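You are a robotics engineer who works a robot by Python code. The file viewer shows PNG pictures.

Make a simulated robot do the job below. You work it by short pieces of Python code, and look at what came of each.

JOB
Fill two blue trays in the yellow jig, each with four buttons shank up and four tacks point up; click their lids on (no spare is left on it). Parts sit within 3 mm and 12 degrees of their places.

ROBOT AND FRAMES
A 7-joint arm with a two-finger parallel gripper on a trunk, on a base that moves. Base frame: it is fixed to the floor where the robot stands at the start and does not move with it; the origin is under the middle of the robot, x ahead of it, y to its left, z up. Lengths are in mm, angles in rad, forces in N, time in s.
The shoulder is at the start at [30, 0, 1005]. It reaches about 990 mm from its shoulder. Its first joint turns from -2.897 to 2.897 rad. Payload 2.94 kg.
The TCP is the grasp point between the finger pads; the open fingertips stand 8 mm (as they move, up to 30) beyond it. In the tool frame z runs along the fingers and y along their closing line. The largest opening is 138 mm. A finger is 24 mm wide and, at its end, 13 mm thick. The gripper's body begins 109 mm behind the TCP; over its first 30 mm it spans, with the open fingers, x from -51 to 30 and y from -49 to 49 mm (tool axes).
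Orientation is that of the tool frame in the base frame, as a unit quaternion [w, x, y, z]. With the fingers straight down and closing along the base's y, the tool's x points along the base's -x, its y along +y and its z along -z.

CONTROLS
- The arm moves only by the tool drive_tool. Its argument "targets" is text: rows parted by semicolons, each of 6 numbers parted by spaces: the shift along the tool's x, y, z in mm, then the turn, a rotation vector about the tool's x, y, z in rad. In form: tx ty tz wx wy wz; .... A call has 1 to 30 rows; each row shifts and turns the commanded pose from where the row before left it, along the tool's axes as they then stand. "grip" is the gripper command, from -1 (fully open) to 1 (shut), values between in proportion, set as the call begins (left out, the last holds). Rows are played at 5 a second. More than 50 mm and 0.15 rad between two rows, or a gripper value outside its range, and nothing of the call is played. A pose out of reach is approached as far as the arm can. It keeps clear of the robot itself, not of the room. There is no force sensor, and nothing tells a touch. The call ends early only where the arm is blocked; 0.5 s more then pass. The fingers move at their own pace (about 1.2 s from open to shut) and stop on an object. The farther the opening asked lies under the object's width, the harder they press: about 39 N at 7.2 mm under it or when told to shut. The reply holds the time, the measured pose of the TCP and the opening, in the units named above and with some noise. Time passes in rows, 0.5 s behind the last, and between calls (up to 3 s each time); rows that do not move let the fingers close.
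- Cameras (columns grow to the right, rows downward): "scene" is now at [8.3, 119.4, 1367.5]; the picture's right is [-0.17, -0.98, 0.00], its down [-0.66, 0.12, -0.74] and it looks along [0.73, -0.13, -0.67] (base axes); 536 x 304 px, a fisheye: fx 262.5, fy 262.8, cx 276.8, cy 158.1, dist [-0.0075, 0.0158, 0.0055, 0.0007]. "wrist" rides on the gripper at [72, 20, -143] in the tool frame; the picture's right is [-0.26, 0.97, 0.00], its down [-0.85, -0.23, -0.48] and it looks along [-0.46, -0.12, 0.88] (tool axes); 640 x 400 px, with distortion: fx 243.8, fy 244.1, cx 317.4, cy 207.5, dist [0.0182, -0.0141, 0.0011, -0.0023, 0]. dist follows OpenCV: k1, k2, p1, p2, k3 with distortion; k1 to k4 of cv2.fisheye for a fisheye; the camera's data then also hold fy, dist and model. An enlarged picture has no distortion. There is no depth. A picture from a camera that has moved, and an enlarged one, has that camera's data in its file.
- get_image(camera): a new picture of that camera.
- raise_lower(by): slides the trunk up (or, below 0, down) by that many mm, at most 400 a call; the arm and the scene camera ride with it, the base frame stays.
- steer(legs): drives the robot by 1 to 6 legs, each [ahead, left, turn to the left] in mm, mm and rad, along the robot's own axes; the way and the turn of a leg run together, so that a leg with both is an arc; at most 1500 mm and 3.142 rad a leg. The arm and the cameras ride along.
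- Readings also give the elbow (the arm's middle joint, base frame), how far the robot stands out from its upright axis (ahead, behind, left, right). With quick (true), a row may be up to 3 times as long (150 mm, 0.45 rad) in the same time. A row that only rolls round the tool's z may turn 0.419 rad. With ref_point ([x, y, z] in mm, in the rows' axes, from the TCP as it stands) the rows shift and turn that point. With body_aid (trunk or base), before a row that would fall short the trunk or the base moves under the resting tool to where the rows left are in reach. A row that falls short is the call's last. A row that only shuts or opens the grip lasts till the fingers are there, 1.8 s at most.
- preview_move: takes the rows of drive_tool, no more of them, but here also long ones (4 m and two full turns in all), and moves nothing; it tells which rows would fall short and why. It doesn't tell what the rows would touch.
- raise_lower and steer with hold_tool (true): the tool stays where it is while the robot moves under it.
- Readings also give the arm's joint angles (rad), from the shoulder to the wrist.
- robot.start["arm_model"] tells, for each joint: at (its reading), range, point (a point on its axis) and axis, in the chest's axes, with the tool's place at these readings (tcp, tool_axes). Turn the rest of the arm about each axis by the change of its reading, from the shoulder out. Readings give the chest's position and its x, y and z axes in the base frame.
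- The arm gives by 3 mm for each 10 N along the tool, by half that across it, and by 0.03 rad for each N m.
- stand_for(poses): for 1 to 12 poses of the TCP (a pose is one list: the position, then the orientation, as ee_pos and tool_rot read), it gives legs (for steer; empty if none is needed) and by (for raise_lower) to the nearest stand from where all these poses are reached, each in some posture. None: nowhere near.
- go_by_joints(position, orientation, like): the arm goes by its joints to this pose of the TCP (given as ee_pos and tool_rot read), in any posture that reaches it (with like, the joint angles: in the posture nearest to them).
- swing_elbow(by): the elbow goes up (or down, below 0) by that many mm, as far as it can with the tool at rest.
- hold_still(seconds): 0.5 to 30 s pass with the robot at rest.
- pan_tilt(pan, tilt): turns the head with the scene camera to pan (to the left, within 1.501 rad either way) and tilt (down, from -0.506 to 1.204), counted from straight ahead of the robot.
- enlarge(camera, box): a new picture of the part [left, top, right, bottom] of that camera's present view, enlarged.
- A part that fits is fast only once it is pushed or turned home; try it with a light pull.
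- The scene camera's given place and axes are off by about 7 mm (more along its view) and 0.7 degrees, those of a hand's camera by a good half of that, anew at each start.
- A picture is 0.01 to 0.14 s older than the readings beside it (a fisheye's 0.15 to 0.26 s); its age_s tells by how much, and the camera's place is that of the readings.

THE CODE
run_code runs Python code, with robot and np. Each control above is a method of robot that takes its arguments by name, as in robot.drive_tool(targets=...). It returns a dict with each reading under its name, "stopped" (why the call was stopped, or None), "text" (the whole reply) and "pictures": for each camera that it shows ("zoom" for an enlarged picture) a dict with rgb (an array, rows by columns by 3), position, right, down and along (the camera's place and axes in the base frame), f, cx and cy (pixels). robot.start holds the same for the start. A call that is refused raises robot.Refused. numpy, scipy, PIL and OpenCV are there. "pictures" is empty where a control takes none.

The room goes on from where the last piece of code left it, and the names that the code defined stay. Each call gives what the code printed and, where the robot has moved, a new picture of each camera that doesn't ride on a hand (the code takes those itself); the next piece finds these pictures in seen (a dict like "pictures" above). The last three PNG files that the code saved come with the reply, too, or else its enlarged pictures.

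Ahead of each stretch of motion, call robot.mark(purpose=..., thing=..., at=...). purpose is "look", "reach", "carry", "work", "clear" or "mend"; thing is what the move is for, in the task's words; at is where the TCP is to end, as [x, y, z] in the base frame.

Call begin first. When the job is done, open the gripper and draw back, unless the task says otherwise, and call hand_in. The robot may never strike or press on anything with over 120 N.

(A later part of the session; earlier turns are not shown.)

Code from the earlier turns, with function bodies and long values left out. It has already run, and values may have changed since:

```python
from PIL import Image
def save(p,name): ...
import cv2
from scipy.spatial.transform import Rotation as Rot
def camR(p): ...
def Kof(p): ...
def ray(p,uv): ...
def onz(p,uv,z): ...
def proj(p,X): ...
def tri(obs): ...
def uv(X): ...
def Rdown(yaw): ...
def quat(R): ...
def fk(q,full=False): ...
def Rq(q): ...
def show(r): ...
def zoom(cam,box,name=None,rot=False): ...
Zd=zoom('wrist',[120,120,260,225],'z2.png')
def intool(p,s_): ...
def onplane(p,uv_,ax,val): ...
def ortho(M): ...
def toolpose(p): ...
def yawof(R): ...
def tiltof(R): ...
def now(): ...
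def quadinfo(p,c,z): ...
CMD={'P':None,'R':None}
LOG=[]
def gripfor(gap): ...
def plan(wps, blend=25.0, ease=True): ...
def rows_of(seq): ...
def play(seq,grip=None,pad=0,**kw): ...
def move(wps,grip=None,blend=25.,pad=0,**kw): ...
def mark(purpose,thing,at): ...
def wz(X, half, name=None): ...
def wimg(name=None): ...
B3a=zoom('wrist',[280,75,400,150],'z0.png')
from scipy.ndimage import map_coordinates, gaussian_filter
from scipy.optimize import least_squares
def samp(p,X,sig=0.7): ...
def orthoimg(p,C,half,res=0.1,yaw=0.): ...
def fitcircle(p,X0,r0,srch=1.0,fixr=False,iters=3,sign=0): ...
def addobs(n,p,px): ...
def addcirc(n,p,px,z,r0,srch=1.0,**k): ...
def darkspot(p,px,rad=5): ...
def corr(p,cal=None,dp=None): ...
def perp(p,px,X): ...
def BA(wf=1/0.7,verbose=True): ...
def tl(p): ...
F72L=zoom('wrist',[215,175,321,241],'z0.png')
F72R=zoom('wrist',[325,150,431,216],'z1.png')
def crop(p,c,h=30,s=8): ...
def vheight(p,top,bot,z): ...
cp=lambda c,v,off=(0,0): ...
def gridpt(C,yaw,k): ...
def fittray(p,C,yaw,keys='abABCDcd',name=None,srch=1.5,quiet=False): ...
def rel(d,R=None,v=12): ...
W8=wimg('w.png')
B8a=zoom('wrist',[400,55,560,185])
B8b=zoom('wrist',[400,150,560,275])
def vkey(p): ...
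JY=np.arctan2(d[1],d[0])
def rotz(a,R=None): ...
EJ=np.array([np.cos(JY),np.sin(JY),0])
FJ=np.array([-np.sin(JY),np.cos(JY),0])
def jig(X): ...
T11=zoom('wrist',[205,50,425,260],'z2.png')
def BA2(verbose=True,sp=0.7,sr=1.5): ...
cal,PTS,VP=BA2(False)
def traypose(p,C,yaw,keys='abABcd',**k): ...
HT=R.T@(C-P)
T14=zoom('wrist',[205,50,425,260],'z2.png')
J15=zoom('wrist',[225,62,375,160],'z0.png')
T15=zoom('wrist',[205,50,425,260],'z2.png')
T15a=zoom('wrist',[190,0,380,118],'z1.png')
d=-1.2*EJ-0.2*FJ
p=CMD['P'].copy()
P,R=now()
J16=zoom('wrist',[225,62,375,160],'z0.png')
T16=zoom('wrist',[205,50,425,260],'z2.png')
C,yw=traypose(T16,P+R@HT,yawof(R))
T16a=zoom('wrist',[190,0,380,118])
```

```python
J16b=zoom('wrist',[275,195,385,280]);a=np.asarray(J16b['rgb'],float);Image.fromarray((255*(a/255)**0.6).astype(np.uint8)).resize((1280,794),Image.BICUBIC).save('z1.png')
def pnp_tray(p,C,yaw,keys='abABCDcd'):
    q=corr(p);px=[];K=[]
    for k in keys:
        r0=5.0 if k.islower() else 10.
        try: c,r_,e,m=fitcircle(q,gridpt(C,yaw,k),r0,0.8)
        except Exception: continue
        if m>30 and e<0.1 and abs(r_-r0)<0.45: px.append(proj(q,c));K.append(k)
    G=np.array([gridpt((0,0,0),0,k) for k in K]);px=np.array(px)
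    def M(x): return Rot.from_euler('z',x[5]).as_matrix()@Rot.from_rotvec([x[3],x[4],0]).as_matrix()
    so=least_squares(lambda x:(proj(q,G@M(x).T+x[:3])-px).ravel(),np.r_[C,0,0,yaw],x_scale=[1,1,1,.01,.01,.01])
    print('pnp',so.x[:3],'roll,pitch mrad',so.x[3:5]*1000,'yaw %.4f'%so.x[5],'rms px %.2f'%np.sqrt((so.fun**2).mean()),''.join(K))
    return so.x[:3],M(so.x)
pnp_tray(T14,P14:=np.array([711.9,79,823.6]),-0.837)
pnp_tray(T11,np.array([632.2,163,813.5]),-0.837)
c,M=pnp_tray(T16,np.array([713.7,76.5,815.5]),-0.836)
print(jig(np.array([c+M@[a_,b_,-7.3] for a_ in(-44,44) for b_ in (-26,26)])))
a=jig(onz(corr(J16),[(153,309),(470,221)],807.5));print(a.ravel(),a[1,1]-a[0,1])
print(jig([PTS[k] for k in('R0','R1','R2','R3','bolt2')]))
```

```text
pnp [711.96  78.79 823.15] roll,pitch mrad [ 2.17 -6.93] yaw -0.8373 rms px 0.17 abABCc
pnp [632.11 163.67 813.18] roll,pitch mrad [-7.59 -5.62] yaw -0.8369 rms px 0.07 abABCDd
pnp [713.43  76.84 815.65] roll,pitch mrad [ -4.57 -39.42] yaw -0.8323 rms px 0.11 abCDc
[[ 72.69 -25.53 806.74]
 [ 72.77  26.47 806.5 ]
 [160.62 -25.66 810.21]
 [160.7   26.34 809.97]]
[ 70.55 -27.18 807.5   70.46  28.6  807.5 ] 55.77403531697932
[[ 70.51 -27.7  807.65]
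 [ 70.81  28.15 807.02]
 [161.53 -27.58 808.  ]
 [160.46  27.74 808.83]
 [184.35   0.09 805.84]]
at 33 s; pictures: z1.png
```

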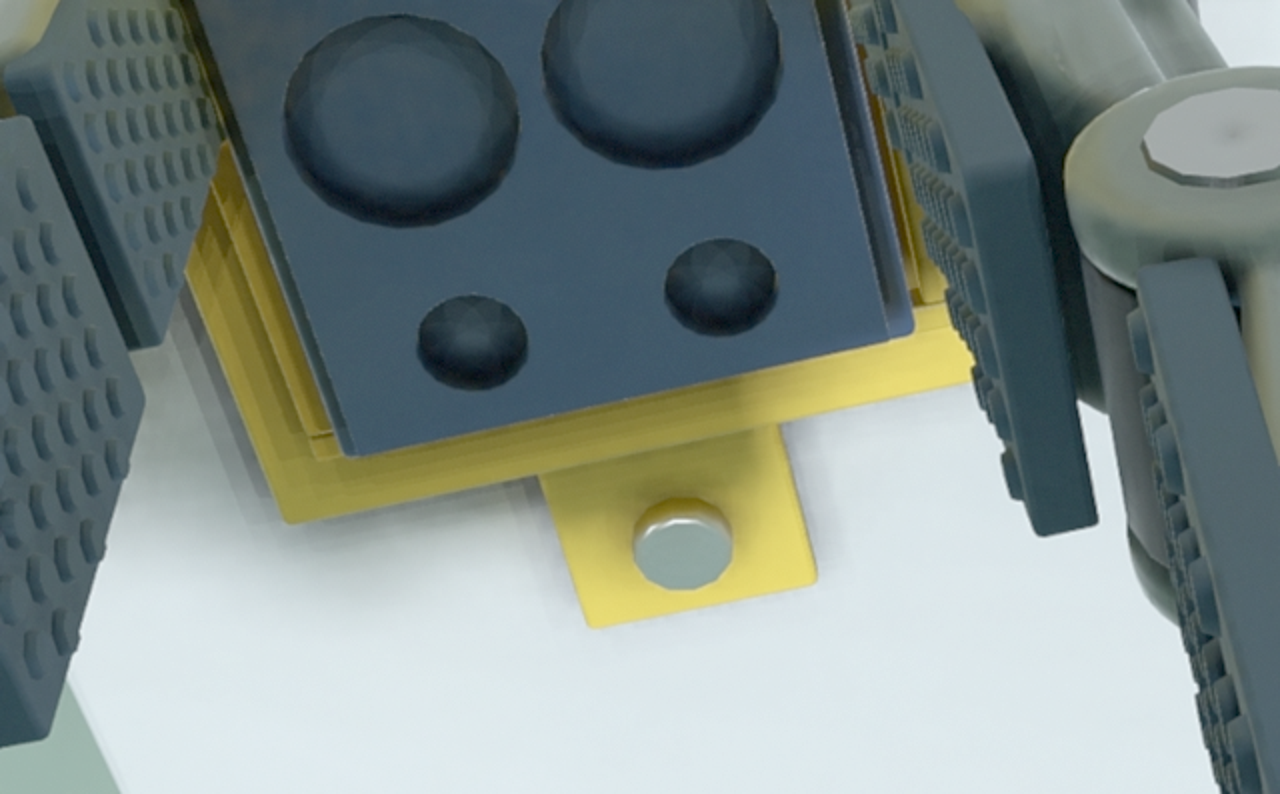

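```python
d=-1.5*EJ
p=CMD['P'].copy()
r=play([(p+[0,0,4.5]+0.5*d,CMD['R']),(p+d+[0,0,5],CMD['R']),(p+d+[0,0,3],CMD['R']),(p+d+[0,0,0],CMD['R'])])
P,R=now()
J17=zoom('wrist',[225,62,375,160],'z0.png')
T17=zoom('wrist',[205,50,425,260],'z2.png')
C,yw=traypose(T17,P+R@HT,yawof(R));c,M=pnp_tray(T17,C,yw)
print(jig(np.array([c+M@[a_,b_,-7.3] for a_ in(-44,44) for b_ in (-26,26)])))
```

```text
t 34.5 n 4 P [710.9   78.81 837.35] err [0.9  1.05 3.35] rot err mrad [8.39 2.8  3.24] ee-P [ 0.2   1.09 -0.45] gap 52.9
tray [711.44  78.69] yaw -0.8297 scale 1.0075 rms 0.08 abABcd
tray [711.18  79.21] yaw -0.8296 scale 0.9997 rms 0.09 abABcd
pnp [711.36  78.82 814.57] roll,pitch mrad [ -2.62 -16.75] yaw -0.8277 rms px 0.13 abABCDcd
[[ 69.76 -25.9  806.6 ]
 [ 69.6   26.1  806.46]
 [157.74 -25.64 808.07]
 [157.59  26.36 807.94]]
at 35 s; pictures: scene, z0.png, z2.png
```

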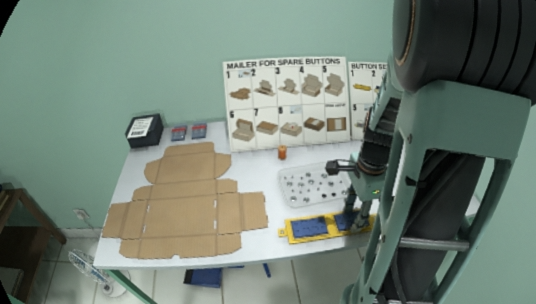

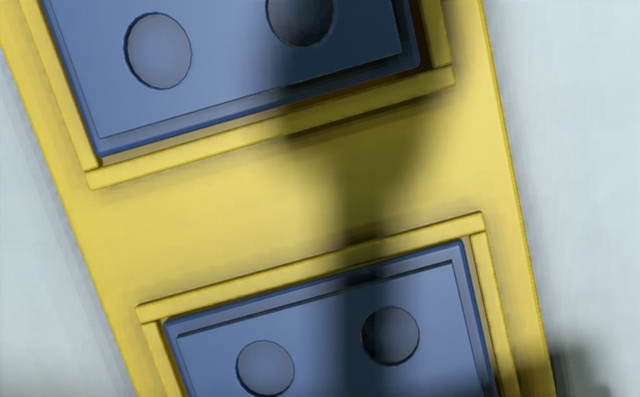

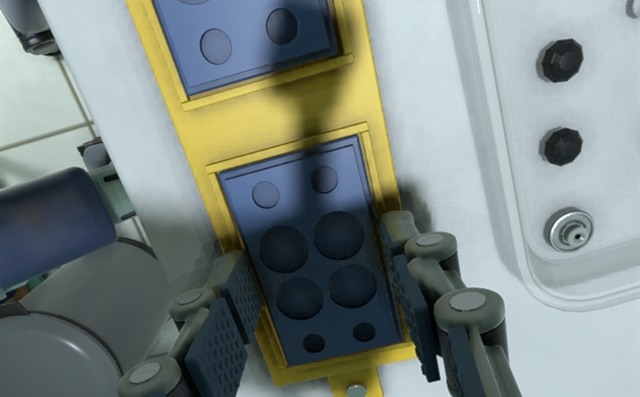

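```python
mark('clear','second blue tray',[711,79,870])
r=play([(CMD['P']+[0,0,3],CMD['R'])],grip=gripfor(64),pad=1)
P,R=now()
T18=zoom('wrist',[205,50,425,260],'z2.png')
C,yw=traypose(T18,(711.5,78.7,813.5),-0.83,keys='abABCDcd');c,M=pnp_tray(T18,C,yw);TR=(C,yw)
T18a=zoom('wrist',[190,0,380,118])
TL=traypose(T18a,(632.5,162.7,813),JY,keys='CDcd');print(TL,TR)
B18=zoom('wrist',[395,125,501,205],'z0.png')
B18b=zoom('wrist',[420,0,620,150],'z1.png')
```

```text
t 35.3 n 2 P [710.15  79.74 836.57] err [ 0.15  1.98 -0.43] rot err mrad [-0.08 -1.84  1.44] ee-P [0.15 0.26 0.73] gap 63.7
tray [711.24  78.47] yaw -0.8317 scale 1.0014 rms 0.06 abABCDd
tray [711.21  78.58] yaw -0.8309 scale 0.9996 rms 0.07 abABCDcd
pnp [711.24  78.49 813.52] roll,pitch mrad [-1.72 -3.67] yaw -0.8315 rms px 0.16 abABCDd
tray [633.52 163.18] yaw -0.8384 scale 0.9934 rms 0.05 CDcd
tray [633.24 163.29] yaw -0.8388 scale 1.0001 rms 0.05 CDcd
(array([633.24, 163.29, 811.91]), np.float64(-0.8388130379652994)) (array([711.22,  78.55, 813.66]), np.float64(-0.8308531236272602))
at 35 s; pictures: scene, z2.png, z0.png, z1.png
```

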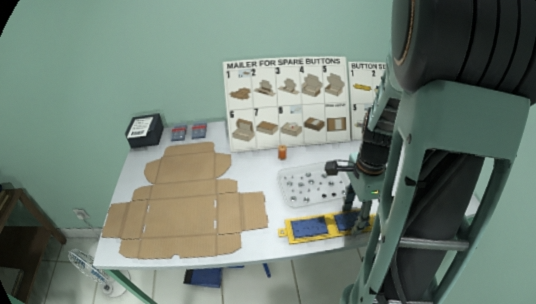

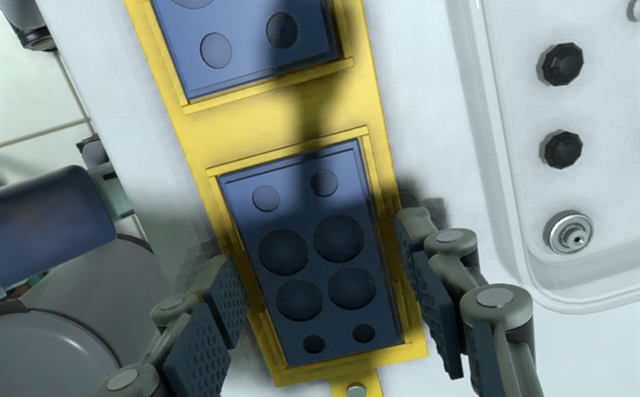

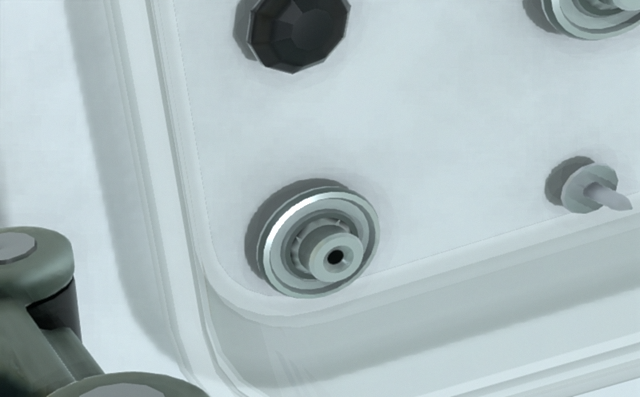

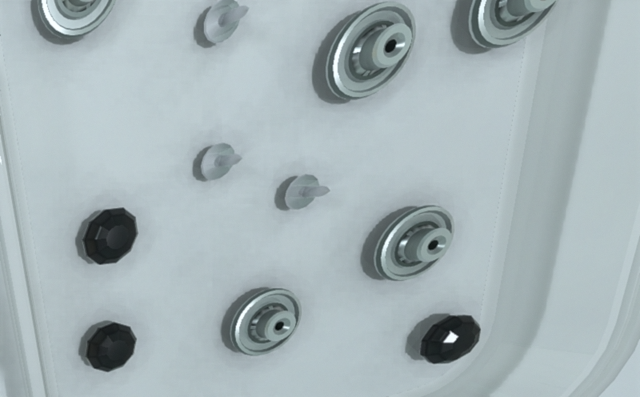

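```python
addobs('b8',B18,darkspot(B18,(335,257),10))
for n,px in ((4,(392,46)),(6,(282,326)),(7,(434,245))): addobs('b%d'%n,B18b,darkspot(B18b,px,5))
cal,PTS,VP=BA2(False);CAL=cal.copy()
for i in range(9): print(i,PTS['b%d'%i])
def cv(p): return corr(p,dp=VP.get(vkey(p),np.zeros(6))[:3])
def overlay(p,curves,box=None,s=4,gam=1.):
    a=np.asarray(p['rgb'],float);a=(255*(a/255)**gam).astype(np.uint8)
    if box is None: box=(0,0,a.shape[1],a.shape[0])
    box=[int(b) for b in box]
    im=np.array(Image.fromarray(a).crop(box).resize(((box[2]-box[0])*s,(box[3]-box[1])*s),Image.BICUBIC))
    for X,col in curves:
        u=(proj(p,X)-box[:2]+0.5)*s-0.5
        for q in u:
            if 0<=q[0]<im.shape[1] and 0<=q[1]<im.shape[0]: cv2.circle(im,(int(round(q[0])),int(round(q[1]))),1,col,-1)
    return im
def circ(c,r,n=36): a=np.linspace(0,2*np.pi,n,endpoint=False);return np.array(c,float)+r*np.c_[np.cos(a),np.sin(a),0*a]
q=corr(B18);top=onz(q,darkspot(B18,(335,257),10),811)
print(top,fitcircle(q,top,3.7,0.6))
i1=overlay(q,[(circ(top,3.75),(255,0,0)),(circ(top-[0,0,5.5],8.5),(0,255,0)),(circ(top-[0,0,8],8.5),(0,0,255))],(230,160,400,320),5)
tk=onz(q,(590,188),803.5)
i2=overlay(q,[(circ(tk,4),(255,0,0)),(tk+np.array([[0,0,h] for h in range(0,10)]),(0,0,255))],(520,130,640,290),5)
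Image.fromarray(np.hstack([i1,i2])).save('z0.png')
print(fitcircle(cv(B3a),onz(cv(B3a),(116,218),805),9,1.0),fitcircle(cv(B3a),onz(cv(B3a),(357,204),803.5),4,0.6))
```

```text
cal [ 0.87  2.58  0.6   3.68 -1.34 -5.65] sd [0.51 0.48 0.89 2.05 2.04 1.48] rms 0.7494557835118001 finger [ 0.08  0.19  0.12 -0.28 -0.1  -0.03]
0 [694.61 248.76 810.98]
1 [711.03 215.96 810.41]
2 [736.31 286.56 809.61]
3 [750.56 257.2  810.49]
4 [777.58 238.18 810.8 ]
5 [798.22 259.89 810.69]
6 [803.22 184.82 811.04]
7 [821.98 216.75 810.95]
8 [794.7  136.21 811.14]
[794.31 136.01 811.  ] (array([794.52, 135.97, 811.  ]), np.float64(3.9627154864326384), 0.04026655621578278, 70)
(array([711.09, 215.7 , 805.  ]), np.float64(8.591133496449812), 0.03070112192585992, 71) (array([718.69, 264.88, 803.5 ]), np.float64(3.7720386382784516), 0.03262774018477046, 72)
at 35 s; pictures: z0.png
```

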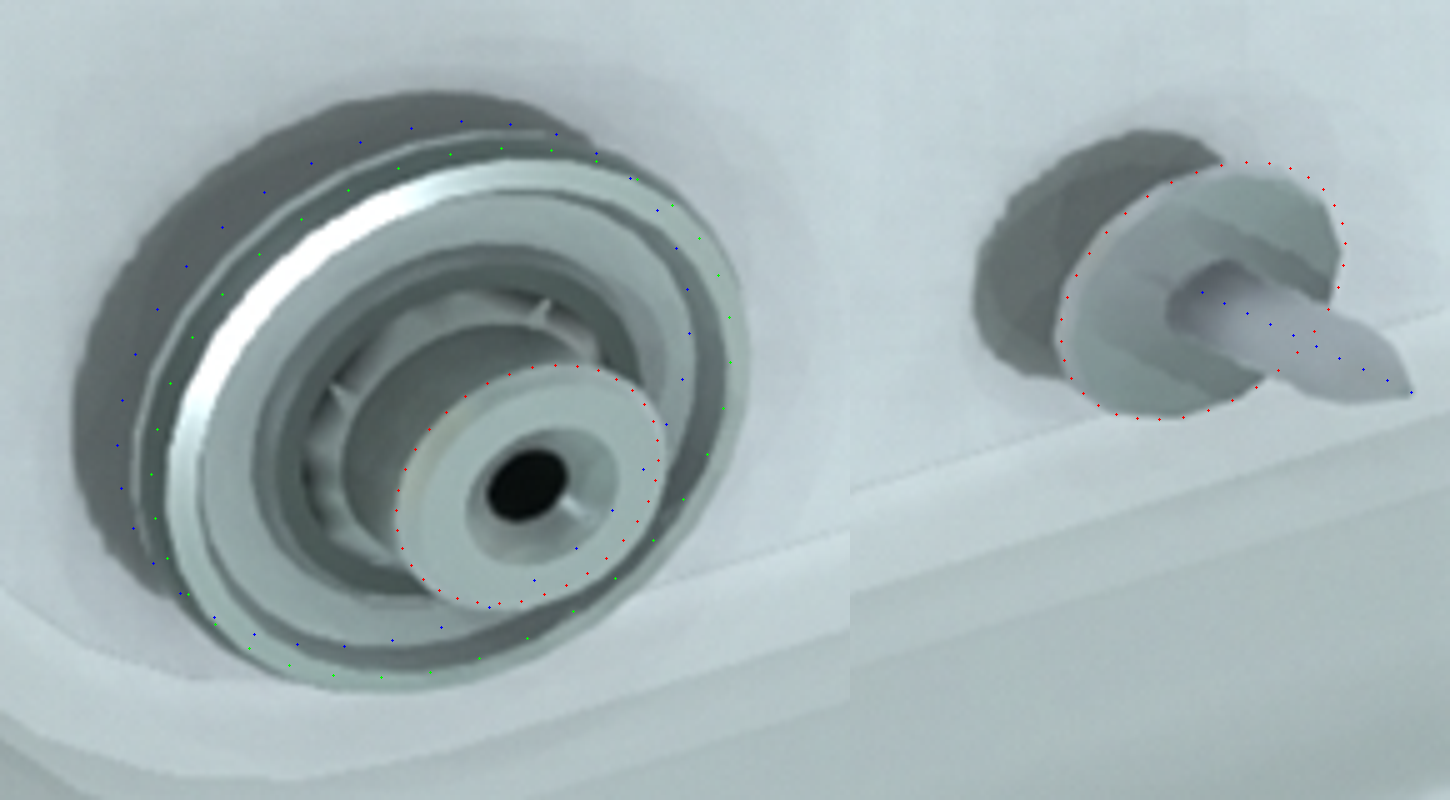

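```python
ZF=803.2
TK=[]
for p_,px in [(B8a,(277,172)),(B8a,(240,257)),(B8a,(246,339)),(B8a,(441,262)),(B8a,(487,153)),(B8a,(501,60)),(B8b,(247,537-397)),(B8b,(321,555-397)),(B8b,(291,721-397))]:
    q=cv(p_);c,r_,e,m=fitcircle(q,onz(q,px,ZF+0.8),3.85,0.6,fixr=True);TK.append(c);print(c,e)
TK=np.array(TK)
print(onz(cv(B3a),[(357,204),(262,261),(201,363),(589,301),(518,383)],ZF+0.8))
BK=onz(cv(B8b),[(159,591-397),(161,666-397),(460,663-397)],ZF+2);print(BK)
BT=np.array([PTS['b%d'%i] for i in range(9)])
C0=np.array([765,228,ZF])
o1=orthoimg(cv(W8),C0,(125,95),0.2,JY);o2=orthoimg(cv(Zd),C0,(125,95),0.2,JY)
for o in (o1,o2):
    for nm,arr in (('b',BT),('t',TK),('k',BK)):
        for i,X in enumerate(arr):
            a,b=(X-C0)@EJ,(X-C0)@FJ;u=(int((a+125)/0.2),int((95-b)/0.2));cv2.circle(o,u,3,(255,0,0),-1);cv2.putText(o,nm+str(i),(u[0]+8,u[1]-8),0,0.8,(200,0,0),2)
Image.fromarray(o1).save('z0.png');Image.fromarray(o2).save('z1.png')
```

```text
[718.46 265.3  804.  ] 0.05994030433369257
[725.47 244.01 804.  ] 0.06766699488568388
[743.67 227.1  804.  ] 0.08166717743453894
[775.57 269.24 804.  ] 0.08826514308080247
[762.58 294.1  804.  ] 0.056171209031240385
[747.77 310.55 804.  ] 0.06875323748743148
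[763.48 206.9  804.  ] 0.08208270741301452
[787.39 212.03 804.  ] 0.0876730849172136
[825.78 161.68 804.  ] 0.07317039564308894
[[718.49 264.76 804.  ]
 [725.53 243.62 804.  ]
 [743.74 226.74 804.  ]
 [747.77 310.   804.  ]
 [762.19 293.68 804.  ]]
[[751.51 181.09 805.2 ]
 [770.36 159.87 805.2 ]
 [854.01 205.64 805.2 ]]
at 35 s; pictures: z0.png, z1.png
```

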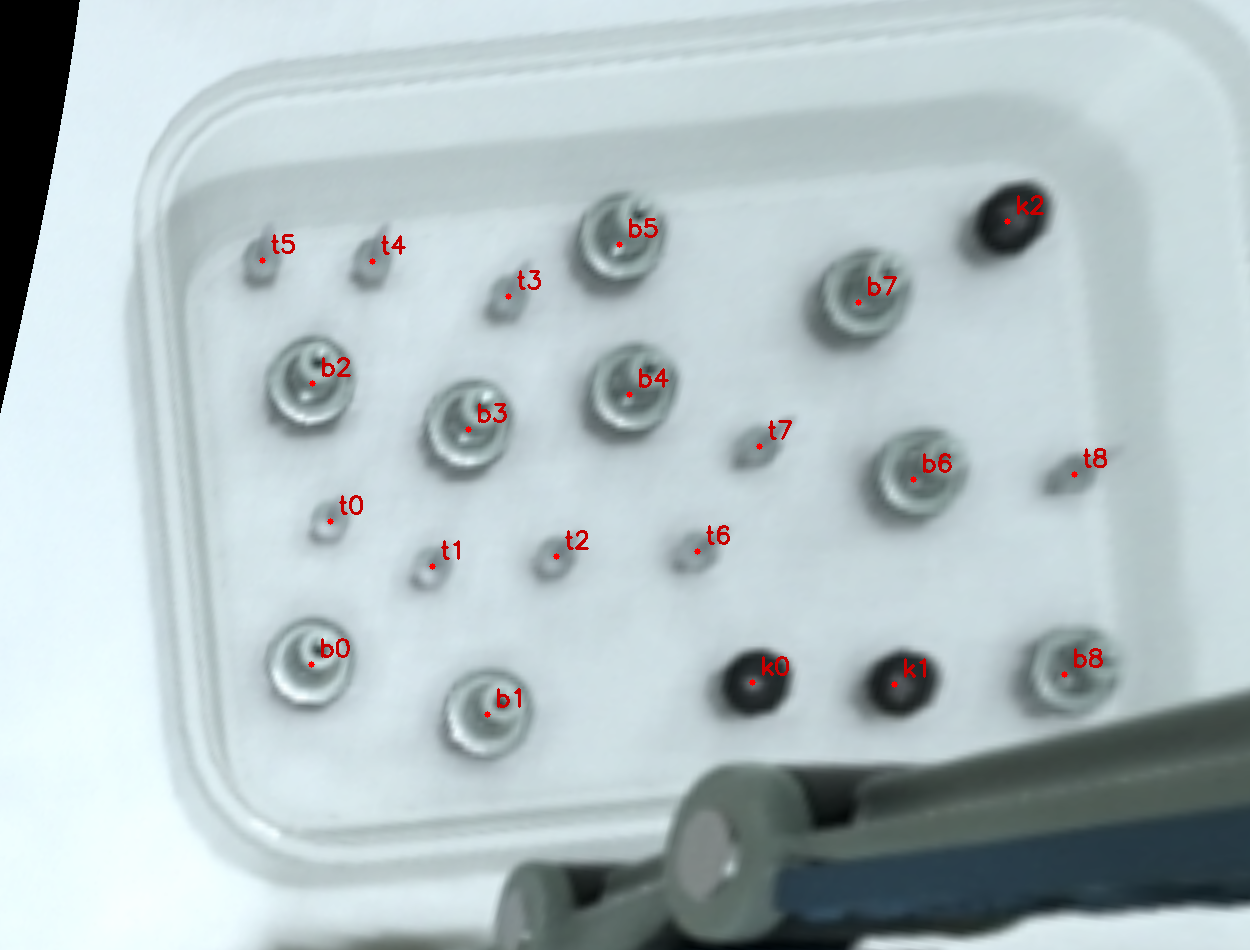

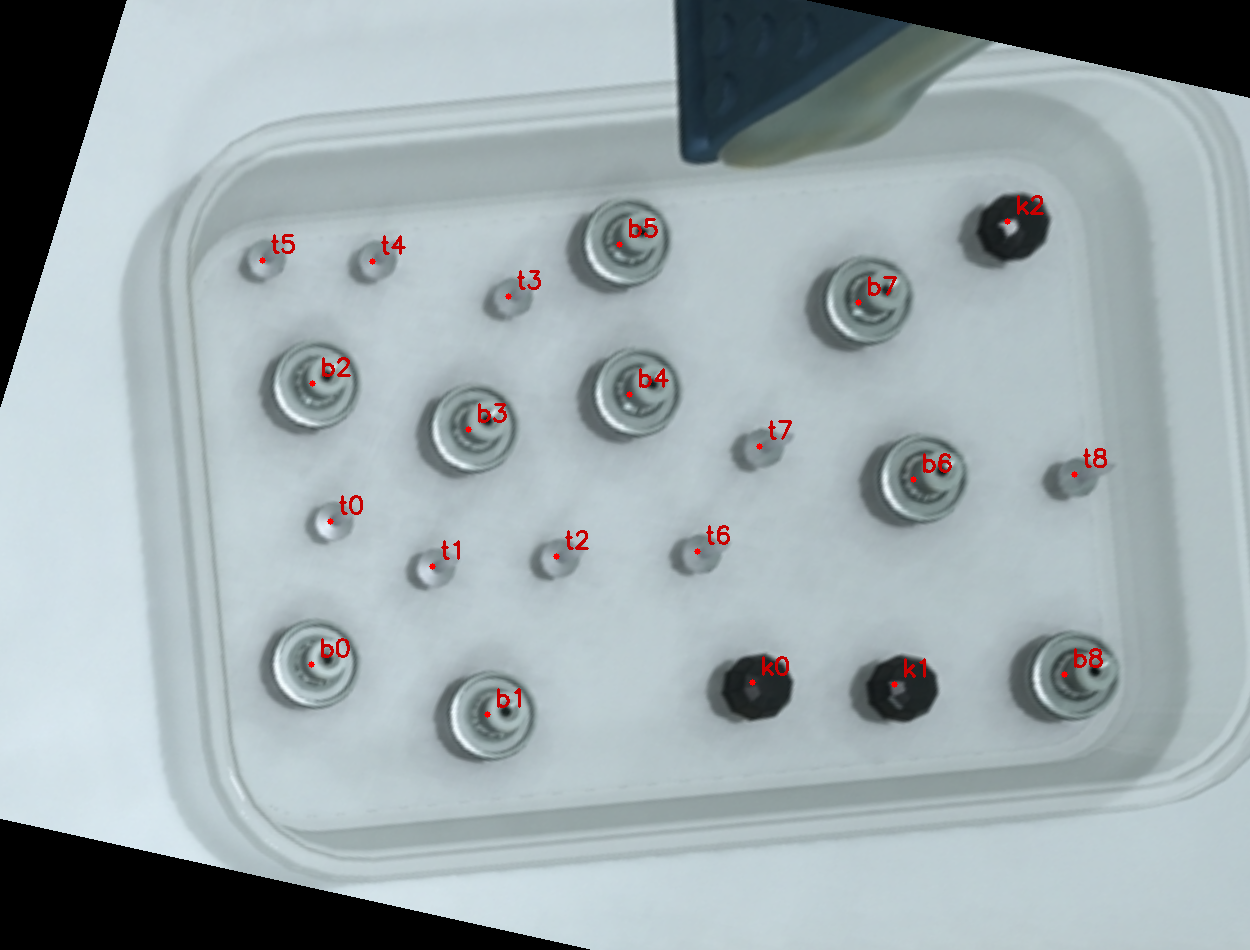

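```python
def o2w(px): px=np.atleast_2d(px);return C0+np.outer(px[:,0]*0.2-125,EJ)+np.outer(95-px[:,1]*0.2,FJ)
fl=o2w([(260,222),(1010,160),(1075,220),(1113,690),(1060,752),(290,825),(235,780),(190,290)])[:,:2]
def walldist(Q):
    # signed distance of points to the floor outline (positive inside)
    d=[]
    for i in range(len(fl)):
        a,b=fl[i],fl[(i+1)%len(fl)];e=(b-a)/np.linalg.norm(b-a);n=np.array([e[1],-e[0]]);d.append((Q-a)@n+(3 if i%2 else 0))
    return np.min(d,0)
print(walldist(BT[:,:2]),walldist(TK[:,:2]))
def clearance(X,yaw,xo,gap,obst,wall=True,th=13.5):
    R=Rdown(yaw);c=np.array(X)[:2]-R[:2,0]*xo;hy=gap/2+th;out=99
    for O,rad in obst:
        v=R[:2,:2].T@(np.array(O)[:2]-c);out=min(out,np.hypot(max(abs(v[0])-12,0),max(abs(v[1])-hy,0))-rad)
    if wall:
        Q=np.array([c+R[:2,:2]@[a,b] for a in(-12,12) for b in(-hy,hy)]);out=min(out,walldist(Q).min()+1.0)
    return out
INB={('b',i):BT[i].copy() for i in range(9)};INB.update({('t',i):TK[i].copy() for i in range(9)});INB.update({('k',i):BK[i].copy() for i in range(3)})
def obst(key,left): return [(INB[k],{'b':3.9 if key[0]=='b' else 8.5,'t':1.5,'k':6.7}[k[0]]) for k in left if k!=key]
yaws=np.arange(-1.8,2.01,0.2);print('    ',yaws)
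for i in range(9): print('b',i,np.round([clearance(BT[i],y_,5.5,14,obst(('b',i),INB)) for y_ in yaws]).astype(int))
left=[k for k in INB if k[0]!='b' or k[1]==8]
for xo in (7,0,-7):
  for i in range(9): print('t',i,xo,np.round([clearance(TK[i],y_,xo,10,obst(('t',i),left)) for y_ in yaws]).astype(int))
q=corr(T15a);c,r_,_,_=fitcircle(q,gridpt(TL[0],TL[1],'C'),10,1.5)
print(c,r_)
Image.fromarray(overlay(q,[(circ(c,r_,60),(255,0,0)),(circ(c-[0,0,2],r_,60),(0,255,0))],(100,0,260,170),5)).save('z0.png')
```

```text
[17.25 18.21 22.6  44.86 40.42 10.47 36.42 25.92  9.52] [23.73 43.26 48.38 19.02  9.64  7.66 46.7  52.91  4.14]
     [-1.8 -1.6 -1.4 -1.2 -1.  -0.8 -0.6 -0.4 -0.2 -0.   0.2  0.4  0.6  0.8  1.   1.2  1.4  1.6  1.8  2. ]
b 0 [-3 -2  1  3  3  6  5  3  1  0 -2 -3 -3 -2 -5 -7 -8 -9 -8 -6]
b 1 [-6 -7 -8 -7 -5 -2 -2 -2 -2  0  2  5  8 10  7  6  3  0 -1 -2]
b 2 [ 3  3 -1  2  4  2 -1  2  2  2 -1  1  2  3  0 -2 -3 -3 -2 -2]
b 3 [ 0  3  3  6  3  4  2 -1  3  6  2  4  7  6  3  1  1  3  5  5]
b 4 [ 4  7  8  5  5  6  4  0  1 -1  3  6  5  3  6  6  3  0  1  3]
b 5 [ -4  -7  -9 -10 -10  -9 -11 -14 -15 -15 -15 -13 -10  -6  -9 -12 -14 -15 -15 -14]
b 6 [ 5  4  8 11 12 12 13 11  8  4  5  8  9  8  6  3  5  9  7  7]
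b 7 [7 5 2 0 2 6 4 2 0 0 1 1 1 4 6 3 1 0 0 1]
b 8 [-16 -16 -16 -14 -12 -13 -13 -13 -15 -16 -16 -15 -13 -10 -11 -11 -10  -9  -6  -5]
t 0 7 [-1  1  2  2  1  0 -2 -2 -1  1  2  2  2  4  3  1 -1 -2 -1  0]
t 1 7 [ 2 -1 -1  2  4  4  4  3  1 -2  0  2  2  0 -2 -2 -1  1  2  2]
t 2 7 [ 4  0  3  6  7  8  7  6  3  0  4  5  4  5  4  3  1 -2  0  2]
t 3 7 [ 7  4  2  1  1  1 -1 -4 -6 -6 -6 -5 -3  1 -2 -4 -6 -6 -6 -4]
t 4 7 [ -3  -5  -7  -8  -9  -8 -10 -13 -15 -16 -16 -14 -12  -9 -11 -14 -15 -16 -15 -14]
t 5 7 [ -5  -7  -9 -10 -10 -10 -12 -15 -17 -18 -18 -16 -16 -17 -16 -16 -17 -18 -17 -16]
t 6 7 [ 2  0 -2 -5 -1  1 -2  0  2  3  4  4  2  0 -2  0  3  0  4  4]
t 7 7 [ 2  4  4  4  4  7 10 14 16 17 18 18 16 14 11  7  4  4  4  4]
t 8 7 [-20 -21 -21 -20 -18 -15 -16 -19 -21 -21 -21 -20 -17 -14 -14 -14 -13 -12  -9  -7]
t 0 0 [ 3  3  4  6  8  7  4  1 -1  1  2  2  2  0  1  3  3  3  4  6]
t 1 0 [ 2  3  6  9  8  7  4  1 -1  1  1  2  2  0  1  3  1  4  7  9]
t 2 0 [ 2  3  6  9 11 11 11 10  8  5  1  3  4  5  4  3  1  4  7  9]
t 3 0 [ 0 -1 -2 -2 -1  1  0 -1 -2 -2 -1  1  4  7  5  2  0 -2 -2 -2]
t 4 0 [ -9 -11 -11 -11 -10  -8  -9 -11 -11 -11 -10  -8  -5  -2  -4  -7 -10 -11 -11 -11]
t 5 0 [-11 -13 -13 -13 -12 -12 -12 -13 -13 -13 -12 -12 -12 -11 -10  -9 -11 -13 -13 -13]
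t 6 0 [2 4 4 1 0 1 3 3 2 1 0 2 6 7 4 1 3 4 4 1]
t 7 0 [ 2  4  4  4  3  1  3  7  9 10 11 11  9  7  4  1  3  4  4  4]
t 8 0 [-17 -17 -16 -14 -11  -8  -9 -12 -15 -16 -17 -17 -16 -14 -15 -16 -17 -16 -15 -13]
t 0 -7 [-1 -2 -2 -1  2  5  3  1 -1 -2 -1  0  2  0 -2 -2 -1  1  2  2]
t 1 -7 [-1  1  2  2  1  0 -2 -2 -1  1  2  2  2  4  4  3  1 -2  0  2]
t 2 -7 [ 2 -1 -1  2  4  4  4  3  1 -2  0  3  4  5  4  5  3  0  4  6]
t 3 -7 [-6 -6 -6 -5 -3  1  1  1  2  3  5  8  8  7  9  9  6  3  2  1]
t 4 -7 [-15 -16 -16 -14 -12  -9  -8  -8  -8  -6  -4  -2   2   2   1  -1  -4  -6  -7  -8]
t 5 -7 [-17 -18 -18 -16 -16 -17 -16 -14 -11 -11 -10  -9  -8  -6  -4  -3  -6  -8  -9 -10]
t 6 -7 [ 2  0  3  4  4  3  3  3  2  0 -2 -5 -1  1  2  3  2  0 -3 -4]
t 7 -7 [ 5  4  4  4  3  1 -2  0  2  3  4  4  2  0 -2  0  3  4  4  4]
t 8 -7 [-13 -12 -10  -7  -4  -1  -3  -6  -9 -11 -13 -14 -14 -13 -16 -19 -21 -21 -21 -19]
[632.09 148.04 811.91] 10.06050753003
at 35 s; pictures: z0.png
```

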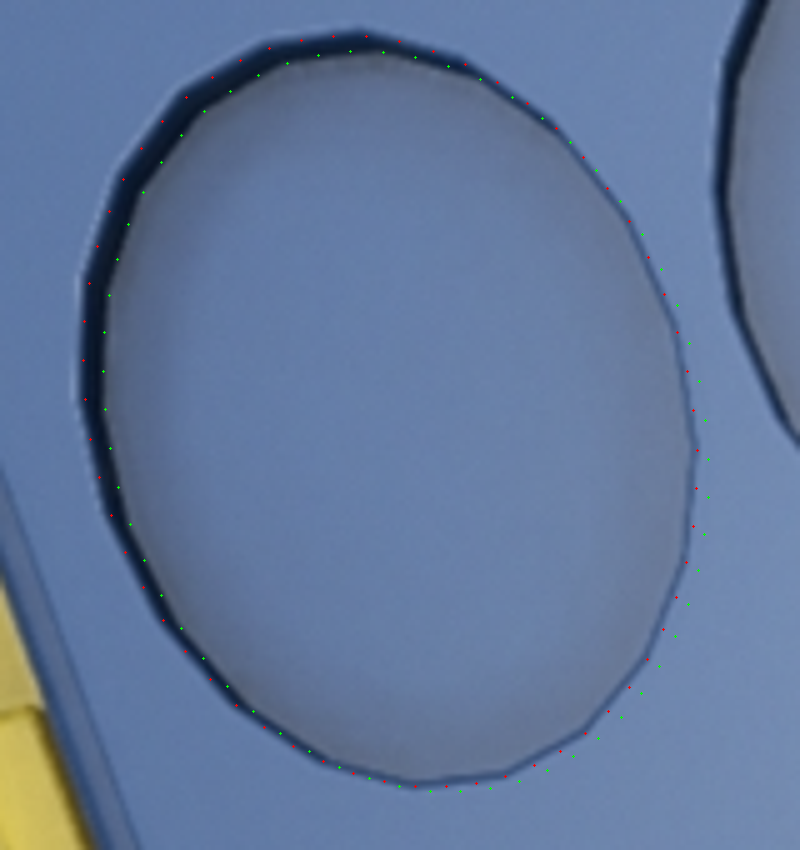

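```python
def eebias():
    return np.mean([l['R'].T@(np.array(l['r']['ee_pos'])-l['P']) for l in LOG],0)
print(eebias())
p=CMD['P']
r=move([((p[0],p[1],862),CMD['R'],16)])
def grasp_pose(X,yaw,xo,z,yo=0):
    R=Rdown(yaw);P=np.array(X,float)-R[:,0]*xo-R[:,1]*yo;P[2]=z;return P,R
key=('b',6);yaw=-0.4;xo=5.5
P_,R_=grasp_pose(INB[key],yaw,xo,848)
mark('reach','button',[P_[0],P_[1],837])
r=move([((p[0]+15,p[1]+15,872),CMD['R'],30),(P_+[0,0,22],R_,40),(P_,R_,14)],grip=gripfor(14),blend=18)
H=wz(INB[key],54,'z0.png');W=wimg('w.png')
```

```text
[-0.33  0.3  -0.37]
t 36.2 n 3 P [709.87  79.83 862.38] err [-0.13  2.07  0.38] rot err mrad [ 0.28 -2.84  2.74] ee-P [ 2.33 -0.63  0.42] gap 63.7
t 38.0 n 7 P [808.17 184.43 847.14] err [-0.12  1.75 -0.86] rot err mrad [-1.88  2.54  4.39] ee-P [ 0.73 -0.33  0.76] gap 14.0
at 38 s; pictures: scene, z0.png, w.png
```

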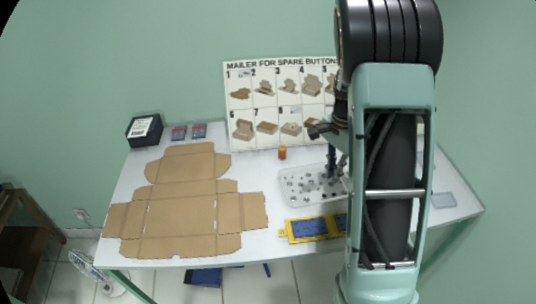

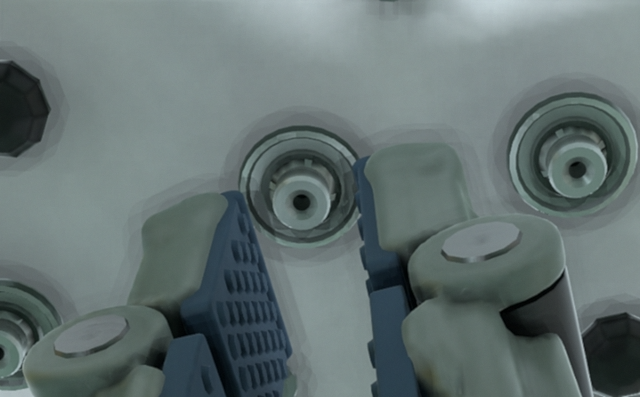

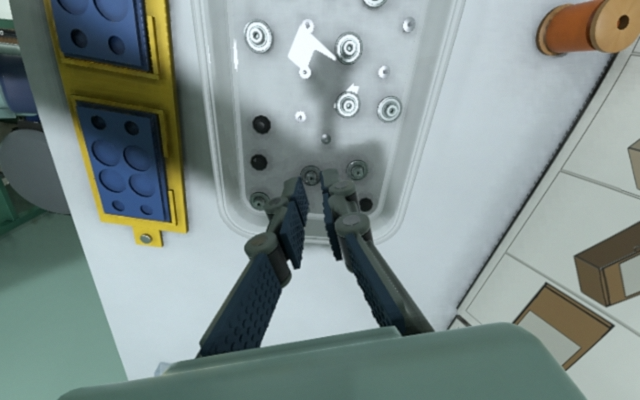

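```python
for p_,vs in ((F72L,[(292,68),(354,232)]),(F72R,[(205,77),(238,255)]),(H,[(240,192),(292,355)]),(H,[(355,162)])):
    print([onplane(tl(p_),v,0,x_) for v,x_ in zip(vs,(12.2,-12.2))])
def fused():
    l=LOG[-1];ee=np.array(l['r']['ee_pos']);P,R=now()
    dz=0.5*((ee[2]-0.45)-P[2])
    return P,R,dz      # true z is about P[2]+dz
def findhole(p,X,srch=4.):
    q=corr(p);res=0.1
    o=orthoimg(q,X,srch+2.5,res).astype(float).sum(2)
    resp=gaussian_filter(o,6)/(gaussian_filter(o,18)+5);m=int(2.5/res);w=resp[m:-m,m:-m]
    j,i=np.unravel_index(w.argmin(),w.shape);c=np.array(X,float)+[-srch+i*res,srch-j*res,0]
    c,r_,e,n=fitcircle(q,c,1.05,0.55,sign=1)
    return c,r_,e
def see_button(X,name='z0.png',ztop=811.0,srch=4.):
    P,R,dz=fused();X=np.array([X[0],X[1],ztop-dz]);Z=wz(X,54);c,r_,e=findhole(Z,X,srch);q=corr(Z)
    try: c2,r2,e2,n2=fitcircle(q,c+[0,0,0.3],3.85,0.45)
    except Exception: c2,r2,e2=c,0,9
    t=R.T@(c-P)
    print('hole',c,'r %.2f e %.2f'%(r_,e),'shank',c2[:2],'r %.2f e %.2f'%(r2,e2),'dz %.2f'%dz,'in tool',t)
    if name: Image.fromarray(overlay(q,[(circ(c,r_,12),(255,0,0)),(circ(c+[0,0,.3],3.85,24),(255,255,0)),(circ(c-[0,0,4.6],8.5,40),(0,255,0))],None,1,0.8)).save(name)
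    return c,t,Z
c,t,Z=see_button(INB[key])
c7,_,_=findhole(Z,np.r_[INB[('b',7)][:2],c[2]]);print(c7,np.linalg.norm((c7-c)[:2]),np.linalg.norm((BT[7]-BT[6])[:2]))
```

```text
[array([ 12.2 , -35.97,  26.48]), array([-12.2 , -36.53,  26.57])]
[array([12.2 , 36.55, 25.78]), array([-12.2 ,  36.5 ,  26.57])]
[array([12.2 , -7.11, 26.96]), array([-12.2 ,  -7.18,  27.41])]
[array([12.2 ,  7.95, 27.39])]
hole [802.64 185.29 810.84] r 1.08 e 0.03 shank [802.57 185.34] r 3.96 e 0.04 dz 0.16 in tool [ 5.37 -1.24 36.31]
[821.22 217.17 810.84] 36.90425624839921 37.0321082014239
at 38 s; pictures: z0.png
```

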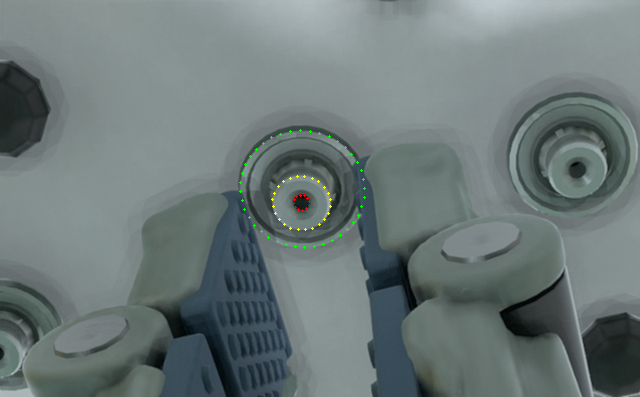

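```python
YC=0.35
def go_down(t,want,v=7):
    d=CMD['R']@(np.array(t)-np.array(want));d[2]=-(t[2]-want[2])
    n=max(2,int(np.ceil(abs(d[2])/v))+1);fz=np.array({2:[.6,1],3:[.35,.8,1],4:[.25,.6,.88,1]}.get(n,np.linspace(1/n,1,n)));fx=np.array([0.8]+[1.]*(n-1))
    return play([(CMD['P']+d*[a,a,b],CMD['R']) for a,b in zip(fx,fz)])
r=go_down(t,(5.5,YC,23.6))
c,t,Z=see_button(c,'z0.png')
```

```text
t 39.1 n 3 P [807.66 183.26 835.8 ] err [-0.13  2.1   0.51] rot err mrad [0.11 1.59 3.46] ee-P [-0.16 -1.26 -1.  ] gap 14.0
hole [803.2  186.04 811.73] r 1.09 e 0.03 shank [803.16 186.08] r 3.97 e 0.02 dz -0.73 in tool [ 5.15  0.86 24.08]
at 39 s; pictures: scene, z0.png
```

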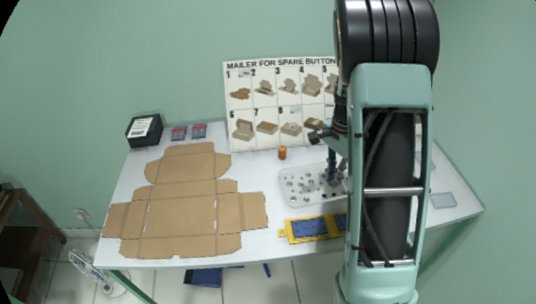

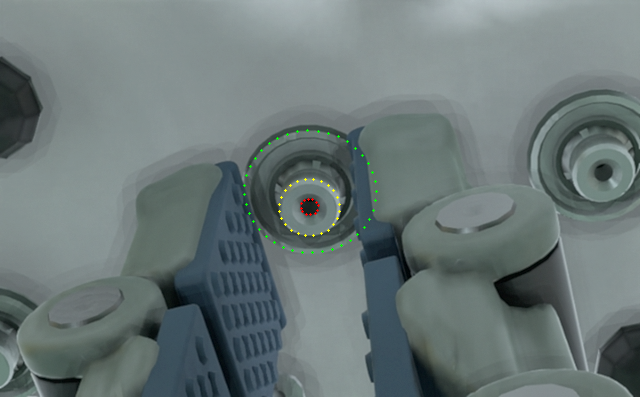

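```python
r=play([],grip=gripfor(3.5),pad=1)
c,t,Z=see_button(c,'z0.png');HELD=t.copy()
TRAY={'L':[np.array([633.0,163.3,813.2]),-0.837],'R':[np.array([711.2,78.6,813.4]),-0.831]}
def pocket(tr,k): return gridpt(TRAY[tr][0],TRAY[tr][1],k)
def carry(tr,k,yaw,held,drop,thing,above=4.5):
    # drop: distance from the tracked point to the part's underside
    X=pocket(tr,k);R_=Rdown(yaw);P_=X-R_@[held[0],held[1],0];P_[2]=X[2]+above+drop+held[2]
    mark('carry',thing,P_-[0,0,above+2])
    p=CMD['P'];zc=868
    return move([((p[0],p[1],zc),CMD['R'],22),((P_[0],P_[1],zc),R_,42),(P_-[0,1.2,0],R_,13)],blend=16)
print(r['finger_gap'])
if 5<r['finger_gap']<10:
    r=carry('L','A',-0.05,HELD,7.6,'button')
    del INB[key]
    P,R=now();Z=wz(P+R@HELD,54,'z1.png');T=wz(TRAY['L'][0],110,'z2.png')
```

```text
t 39.6 n 1 P [808.06 181.23 835.31] err [0.27 0.07 0.01] rot err mrad [-0.92 -1.08  3.77] ee-P [0.34 2.07 0.59] gap 7.5
hole [803.47 183.6  810.93] r 1.11 e 0.03 shank [803.36 183.6 ] r 4.03 e 0.08 dz 0.07 in tool [ 5.18  0.43 24.37]
7.5
t 41.8 n 9 P [622.24 164.42 851.59] err [-0.37  2.2   1.92] rot err mrad [1.06 1.25 0.53] ee-P [ 1.96 -0.92 -1.19] gap 7.5
at 42 s; pictures: scene, z0.png, z1.png, z2.png
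```

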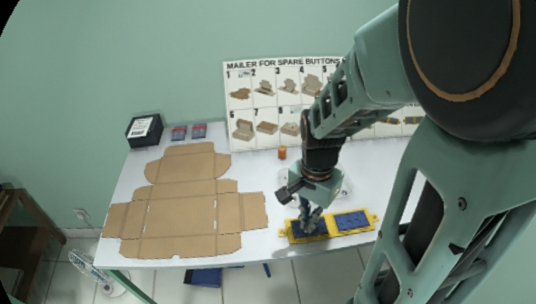

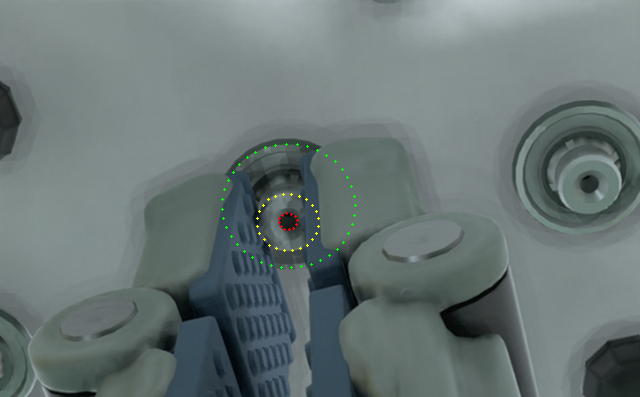

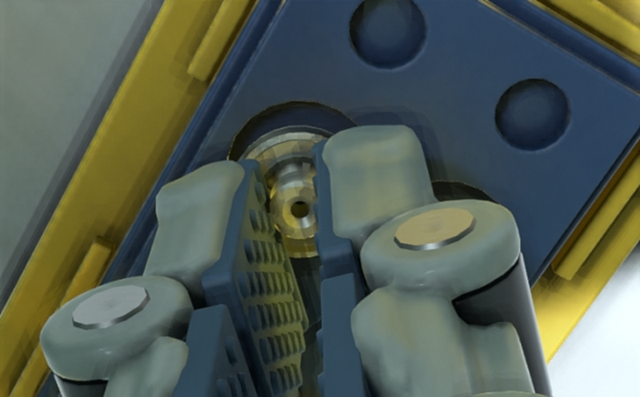

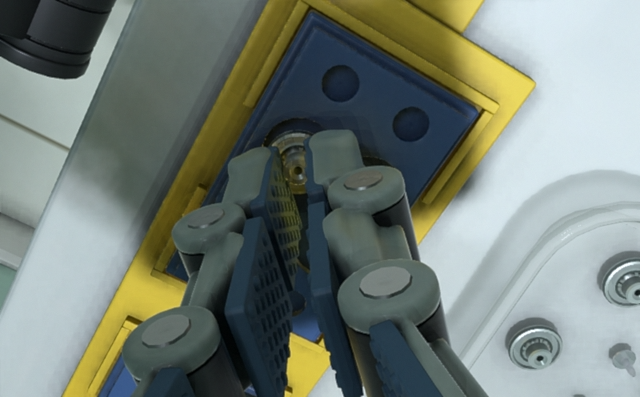

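```python
def locate_tray(p,tr,keys,dz,srch=2.2):
    # returns the tray centre in this picture's own frame
    C,yaw=TRAY[tr];C=C.copy();C[2]-=dz
    l=LOG[-1];C[:2]+=0.5*((l['P']-np.array(l['r']['ee_pos']))[:2]+(l['P']-l['cP']-[0,1.2,0])[:2]*0.6)
    q=corr(p);F=[];K=[]
    for k in keys:
        r0=5.0 if k.islower() else 10.
        best=None
        for off in ((0,0),(1,1),(-1,1),(1,-1),(-1,-1)):
            try: c,r_,e,m=fitcircle(q,gridpt(C,yaw,k)+[off[0],off[1],0],r0,1.6)
            except Exception: continue
            if m>45 and e<0.1 and abs(r_-r0)<0.35 and (best is None or e<best[2]): best=(c,r_,e,m)
        if best: F.append(best[0]);K.append(k)
    F=np.array(F);G=np.array([gridpt((0,0,0),yaw,k) for k in K]);o=q['position']
    def f(x):
        Gw=Rot.from_euler('z',x[3]).apply(G)+x[:3];Fi=o+(F-o)*((x[2]-o[2])/(F[:,2]-o[2]))[:,None]
        return np.r_[((Gw-Fi)[:,:2]/0.08).ravel(),(x[2]-C[2])/0.6,x[3]/0.006]
    so=least_squares(f,np.r_[C,0]);x=so.x
    print('tray',tr,''.join(K),x[:3],'dyaw %.4f'%x[3],'dz vis %.2f'%(x[2]-C[2]),'res',so.fun[:-2]*0.08)
    return x[:3],yaw+x[3]
def see_pocket(tr,k,held,rad,drop,keys='ab',name='z1.png',track='hole'):
    P,R,dz=fused();X=pocket(tr,k)
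    ctr=np.mean([pocket(tr,a) for a in keys+k],0)
    T=wz(ctr,80);C,yaw=locate_tray(T,tr,keys,dz);X=gridpt(C,yaw,k)
    Z=wz(P+R@held,54);h=np.array(held,float)
    if track=='hole':
        c,r_,e=findhole(Z,P+R@h,1.5);h=R.T@(c-P);print('held',h,'r %.2f e %.2f'%(r_,e))
    under=P+R@(h+[0,0,drop]);d=X-under
    print('pocket - underside',d,'in tool',R.T@d)
    if name: Image.fromarray(overlay(corr(Z),[(circ(X,10 if k.isupper() else 5,48),(255,0,0)),(circ(under+[0,0,2.9 if k.isupper() else 0.8],rad,36),(0,255,0))],(120,40,520,340),2,0.7)).save(name)
    return d,h
d,h=see_pocket('L','A',HELD,8.5,7.4)
```

```text
tray L ab [632.62 164.24 814.23] dyaw 0.0011 dz vis 0.21 res [ 0.02  0.03 -0.02 -0.03]
held [ 5.2   0.4  24.37] r 1.09 e 0.03
pocket - underside [ 0.05 -0.08 -5.59] in tool [-0.06 -0.09  5.59]
at 42 s; pictures: z1.png
```

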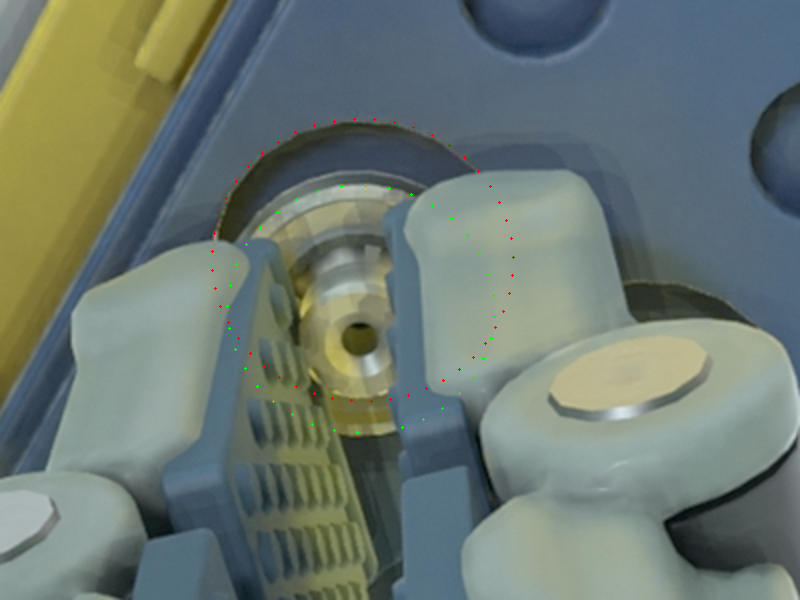

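```python
def lower(d,dz):
    d=np.array([d[0],d[1],dz])
    return play([(CMD['P']+d*[a,a,b],CMD['R']) for a,b in ((.8,.4),(1,.8),(1,1))])
r=lower(d,d[2]-2.0)
d,h=see_pocket('L','A',h,8.5,7.4)
```

```text
t 42.7 n 3 P [622.86 162.18 842.6 ] err [0.21 0.04 0.53] rot err mrad [ 3.19  0.31 -0.08] ee-P [-0.36 -0.68  2.8 ] gap 7.5
tray L ab [633.24 162.55 812.05] dyaw -0.0004 dz vis 0.02 res [ 0. -0. -0.  0.]
held [ 5.14  0.4  24.37] r 1.11 e 0.03
pocket - underside [-0.04  0.42  1.21] in tool [ 0.06  0.42 -1.21]
at 43 s; pictures: scene, z1.png
```

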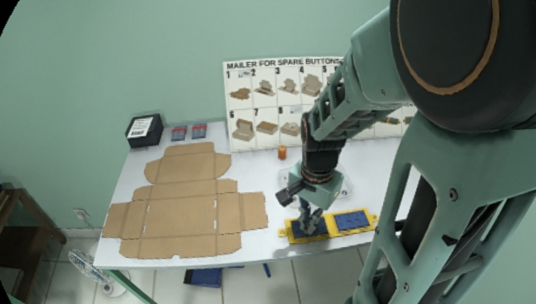

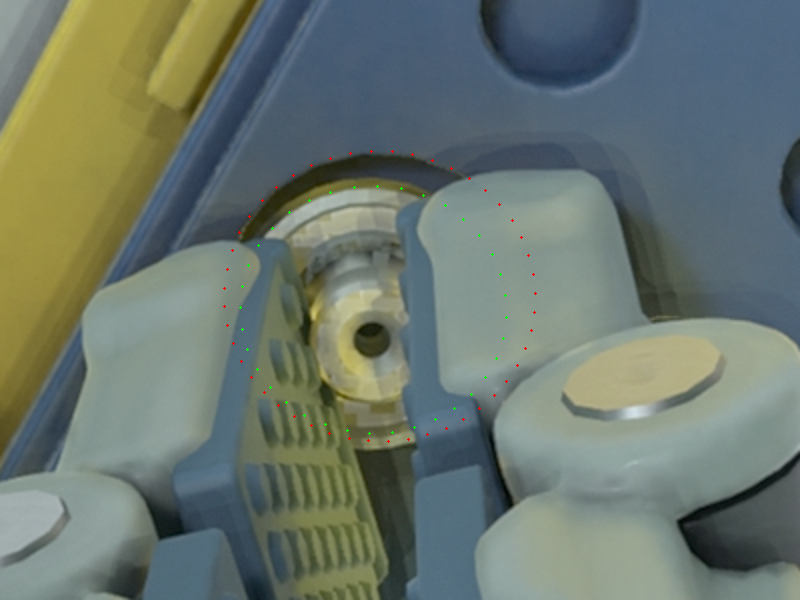

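```python
mark('clear','button',[CMD['P'][0],CMD['P'][1],868])
r=play([],grip=gripfor(13),pad=1)
d,h2=see_pocket('L','A',h,8.5,7.4)
```

```text
t 43.3 n 1 P [622.82 162.03 842.29] err [ 0.16 -0.1   0.21] rot err mrad [2.71 0.69 0.29] ee-P [-0.42 -0.63  2.81] gap 12.4
tray L ab [633.26 162.47 812.04] dyaw 0.0002 dz vis 0.02 res [ 0.  0. -0. -0.]
held [ 4.91  0.49 24.37] r 1.11 e 0.03
pocket - underside [-0.19  0.42  1.52] in tool [ 0.21  0.41 -1.52]
at 43 s; pictures: scene, z1.png
```

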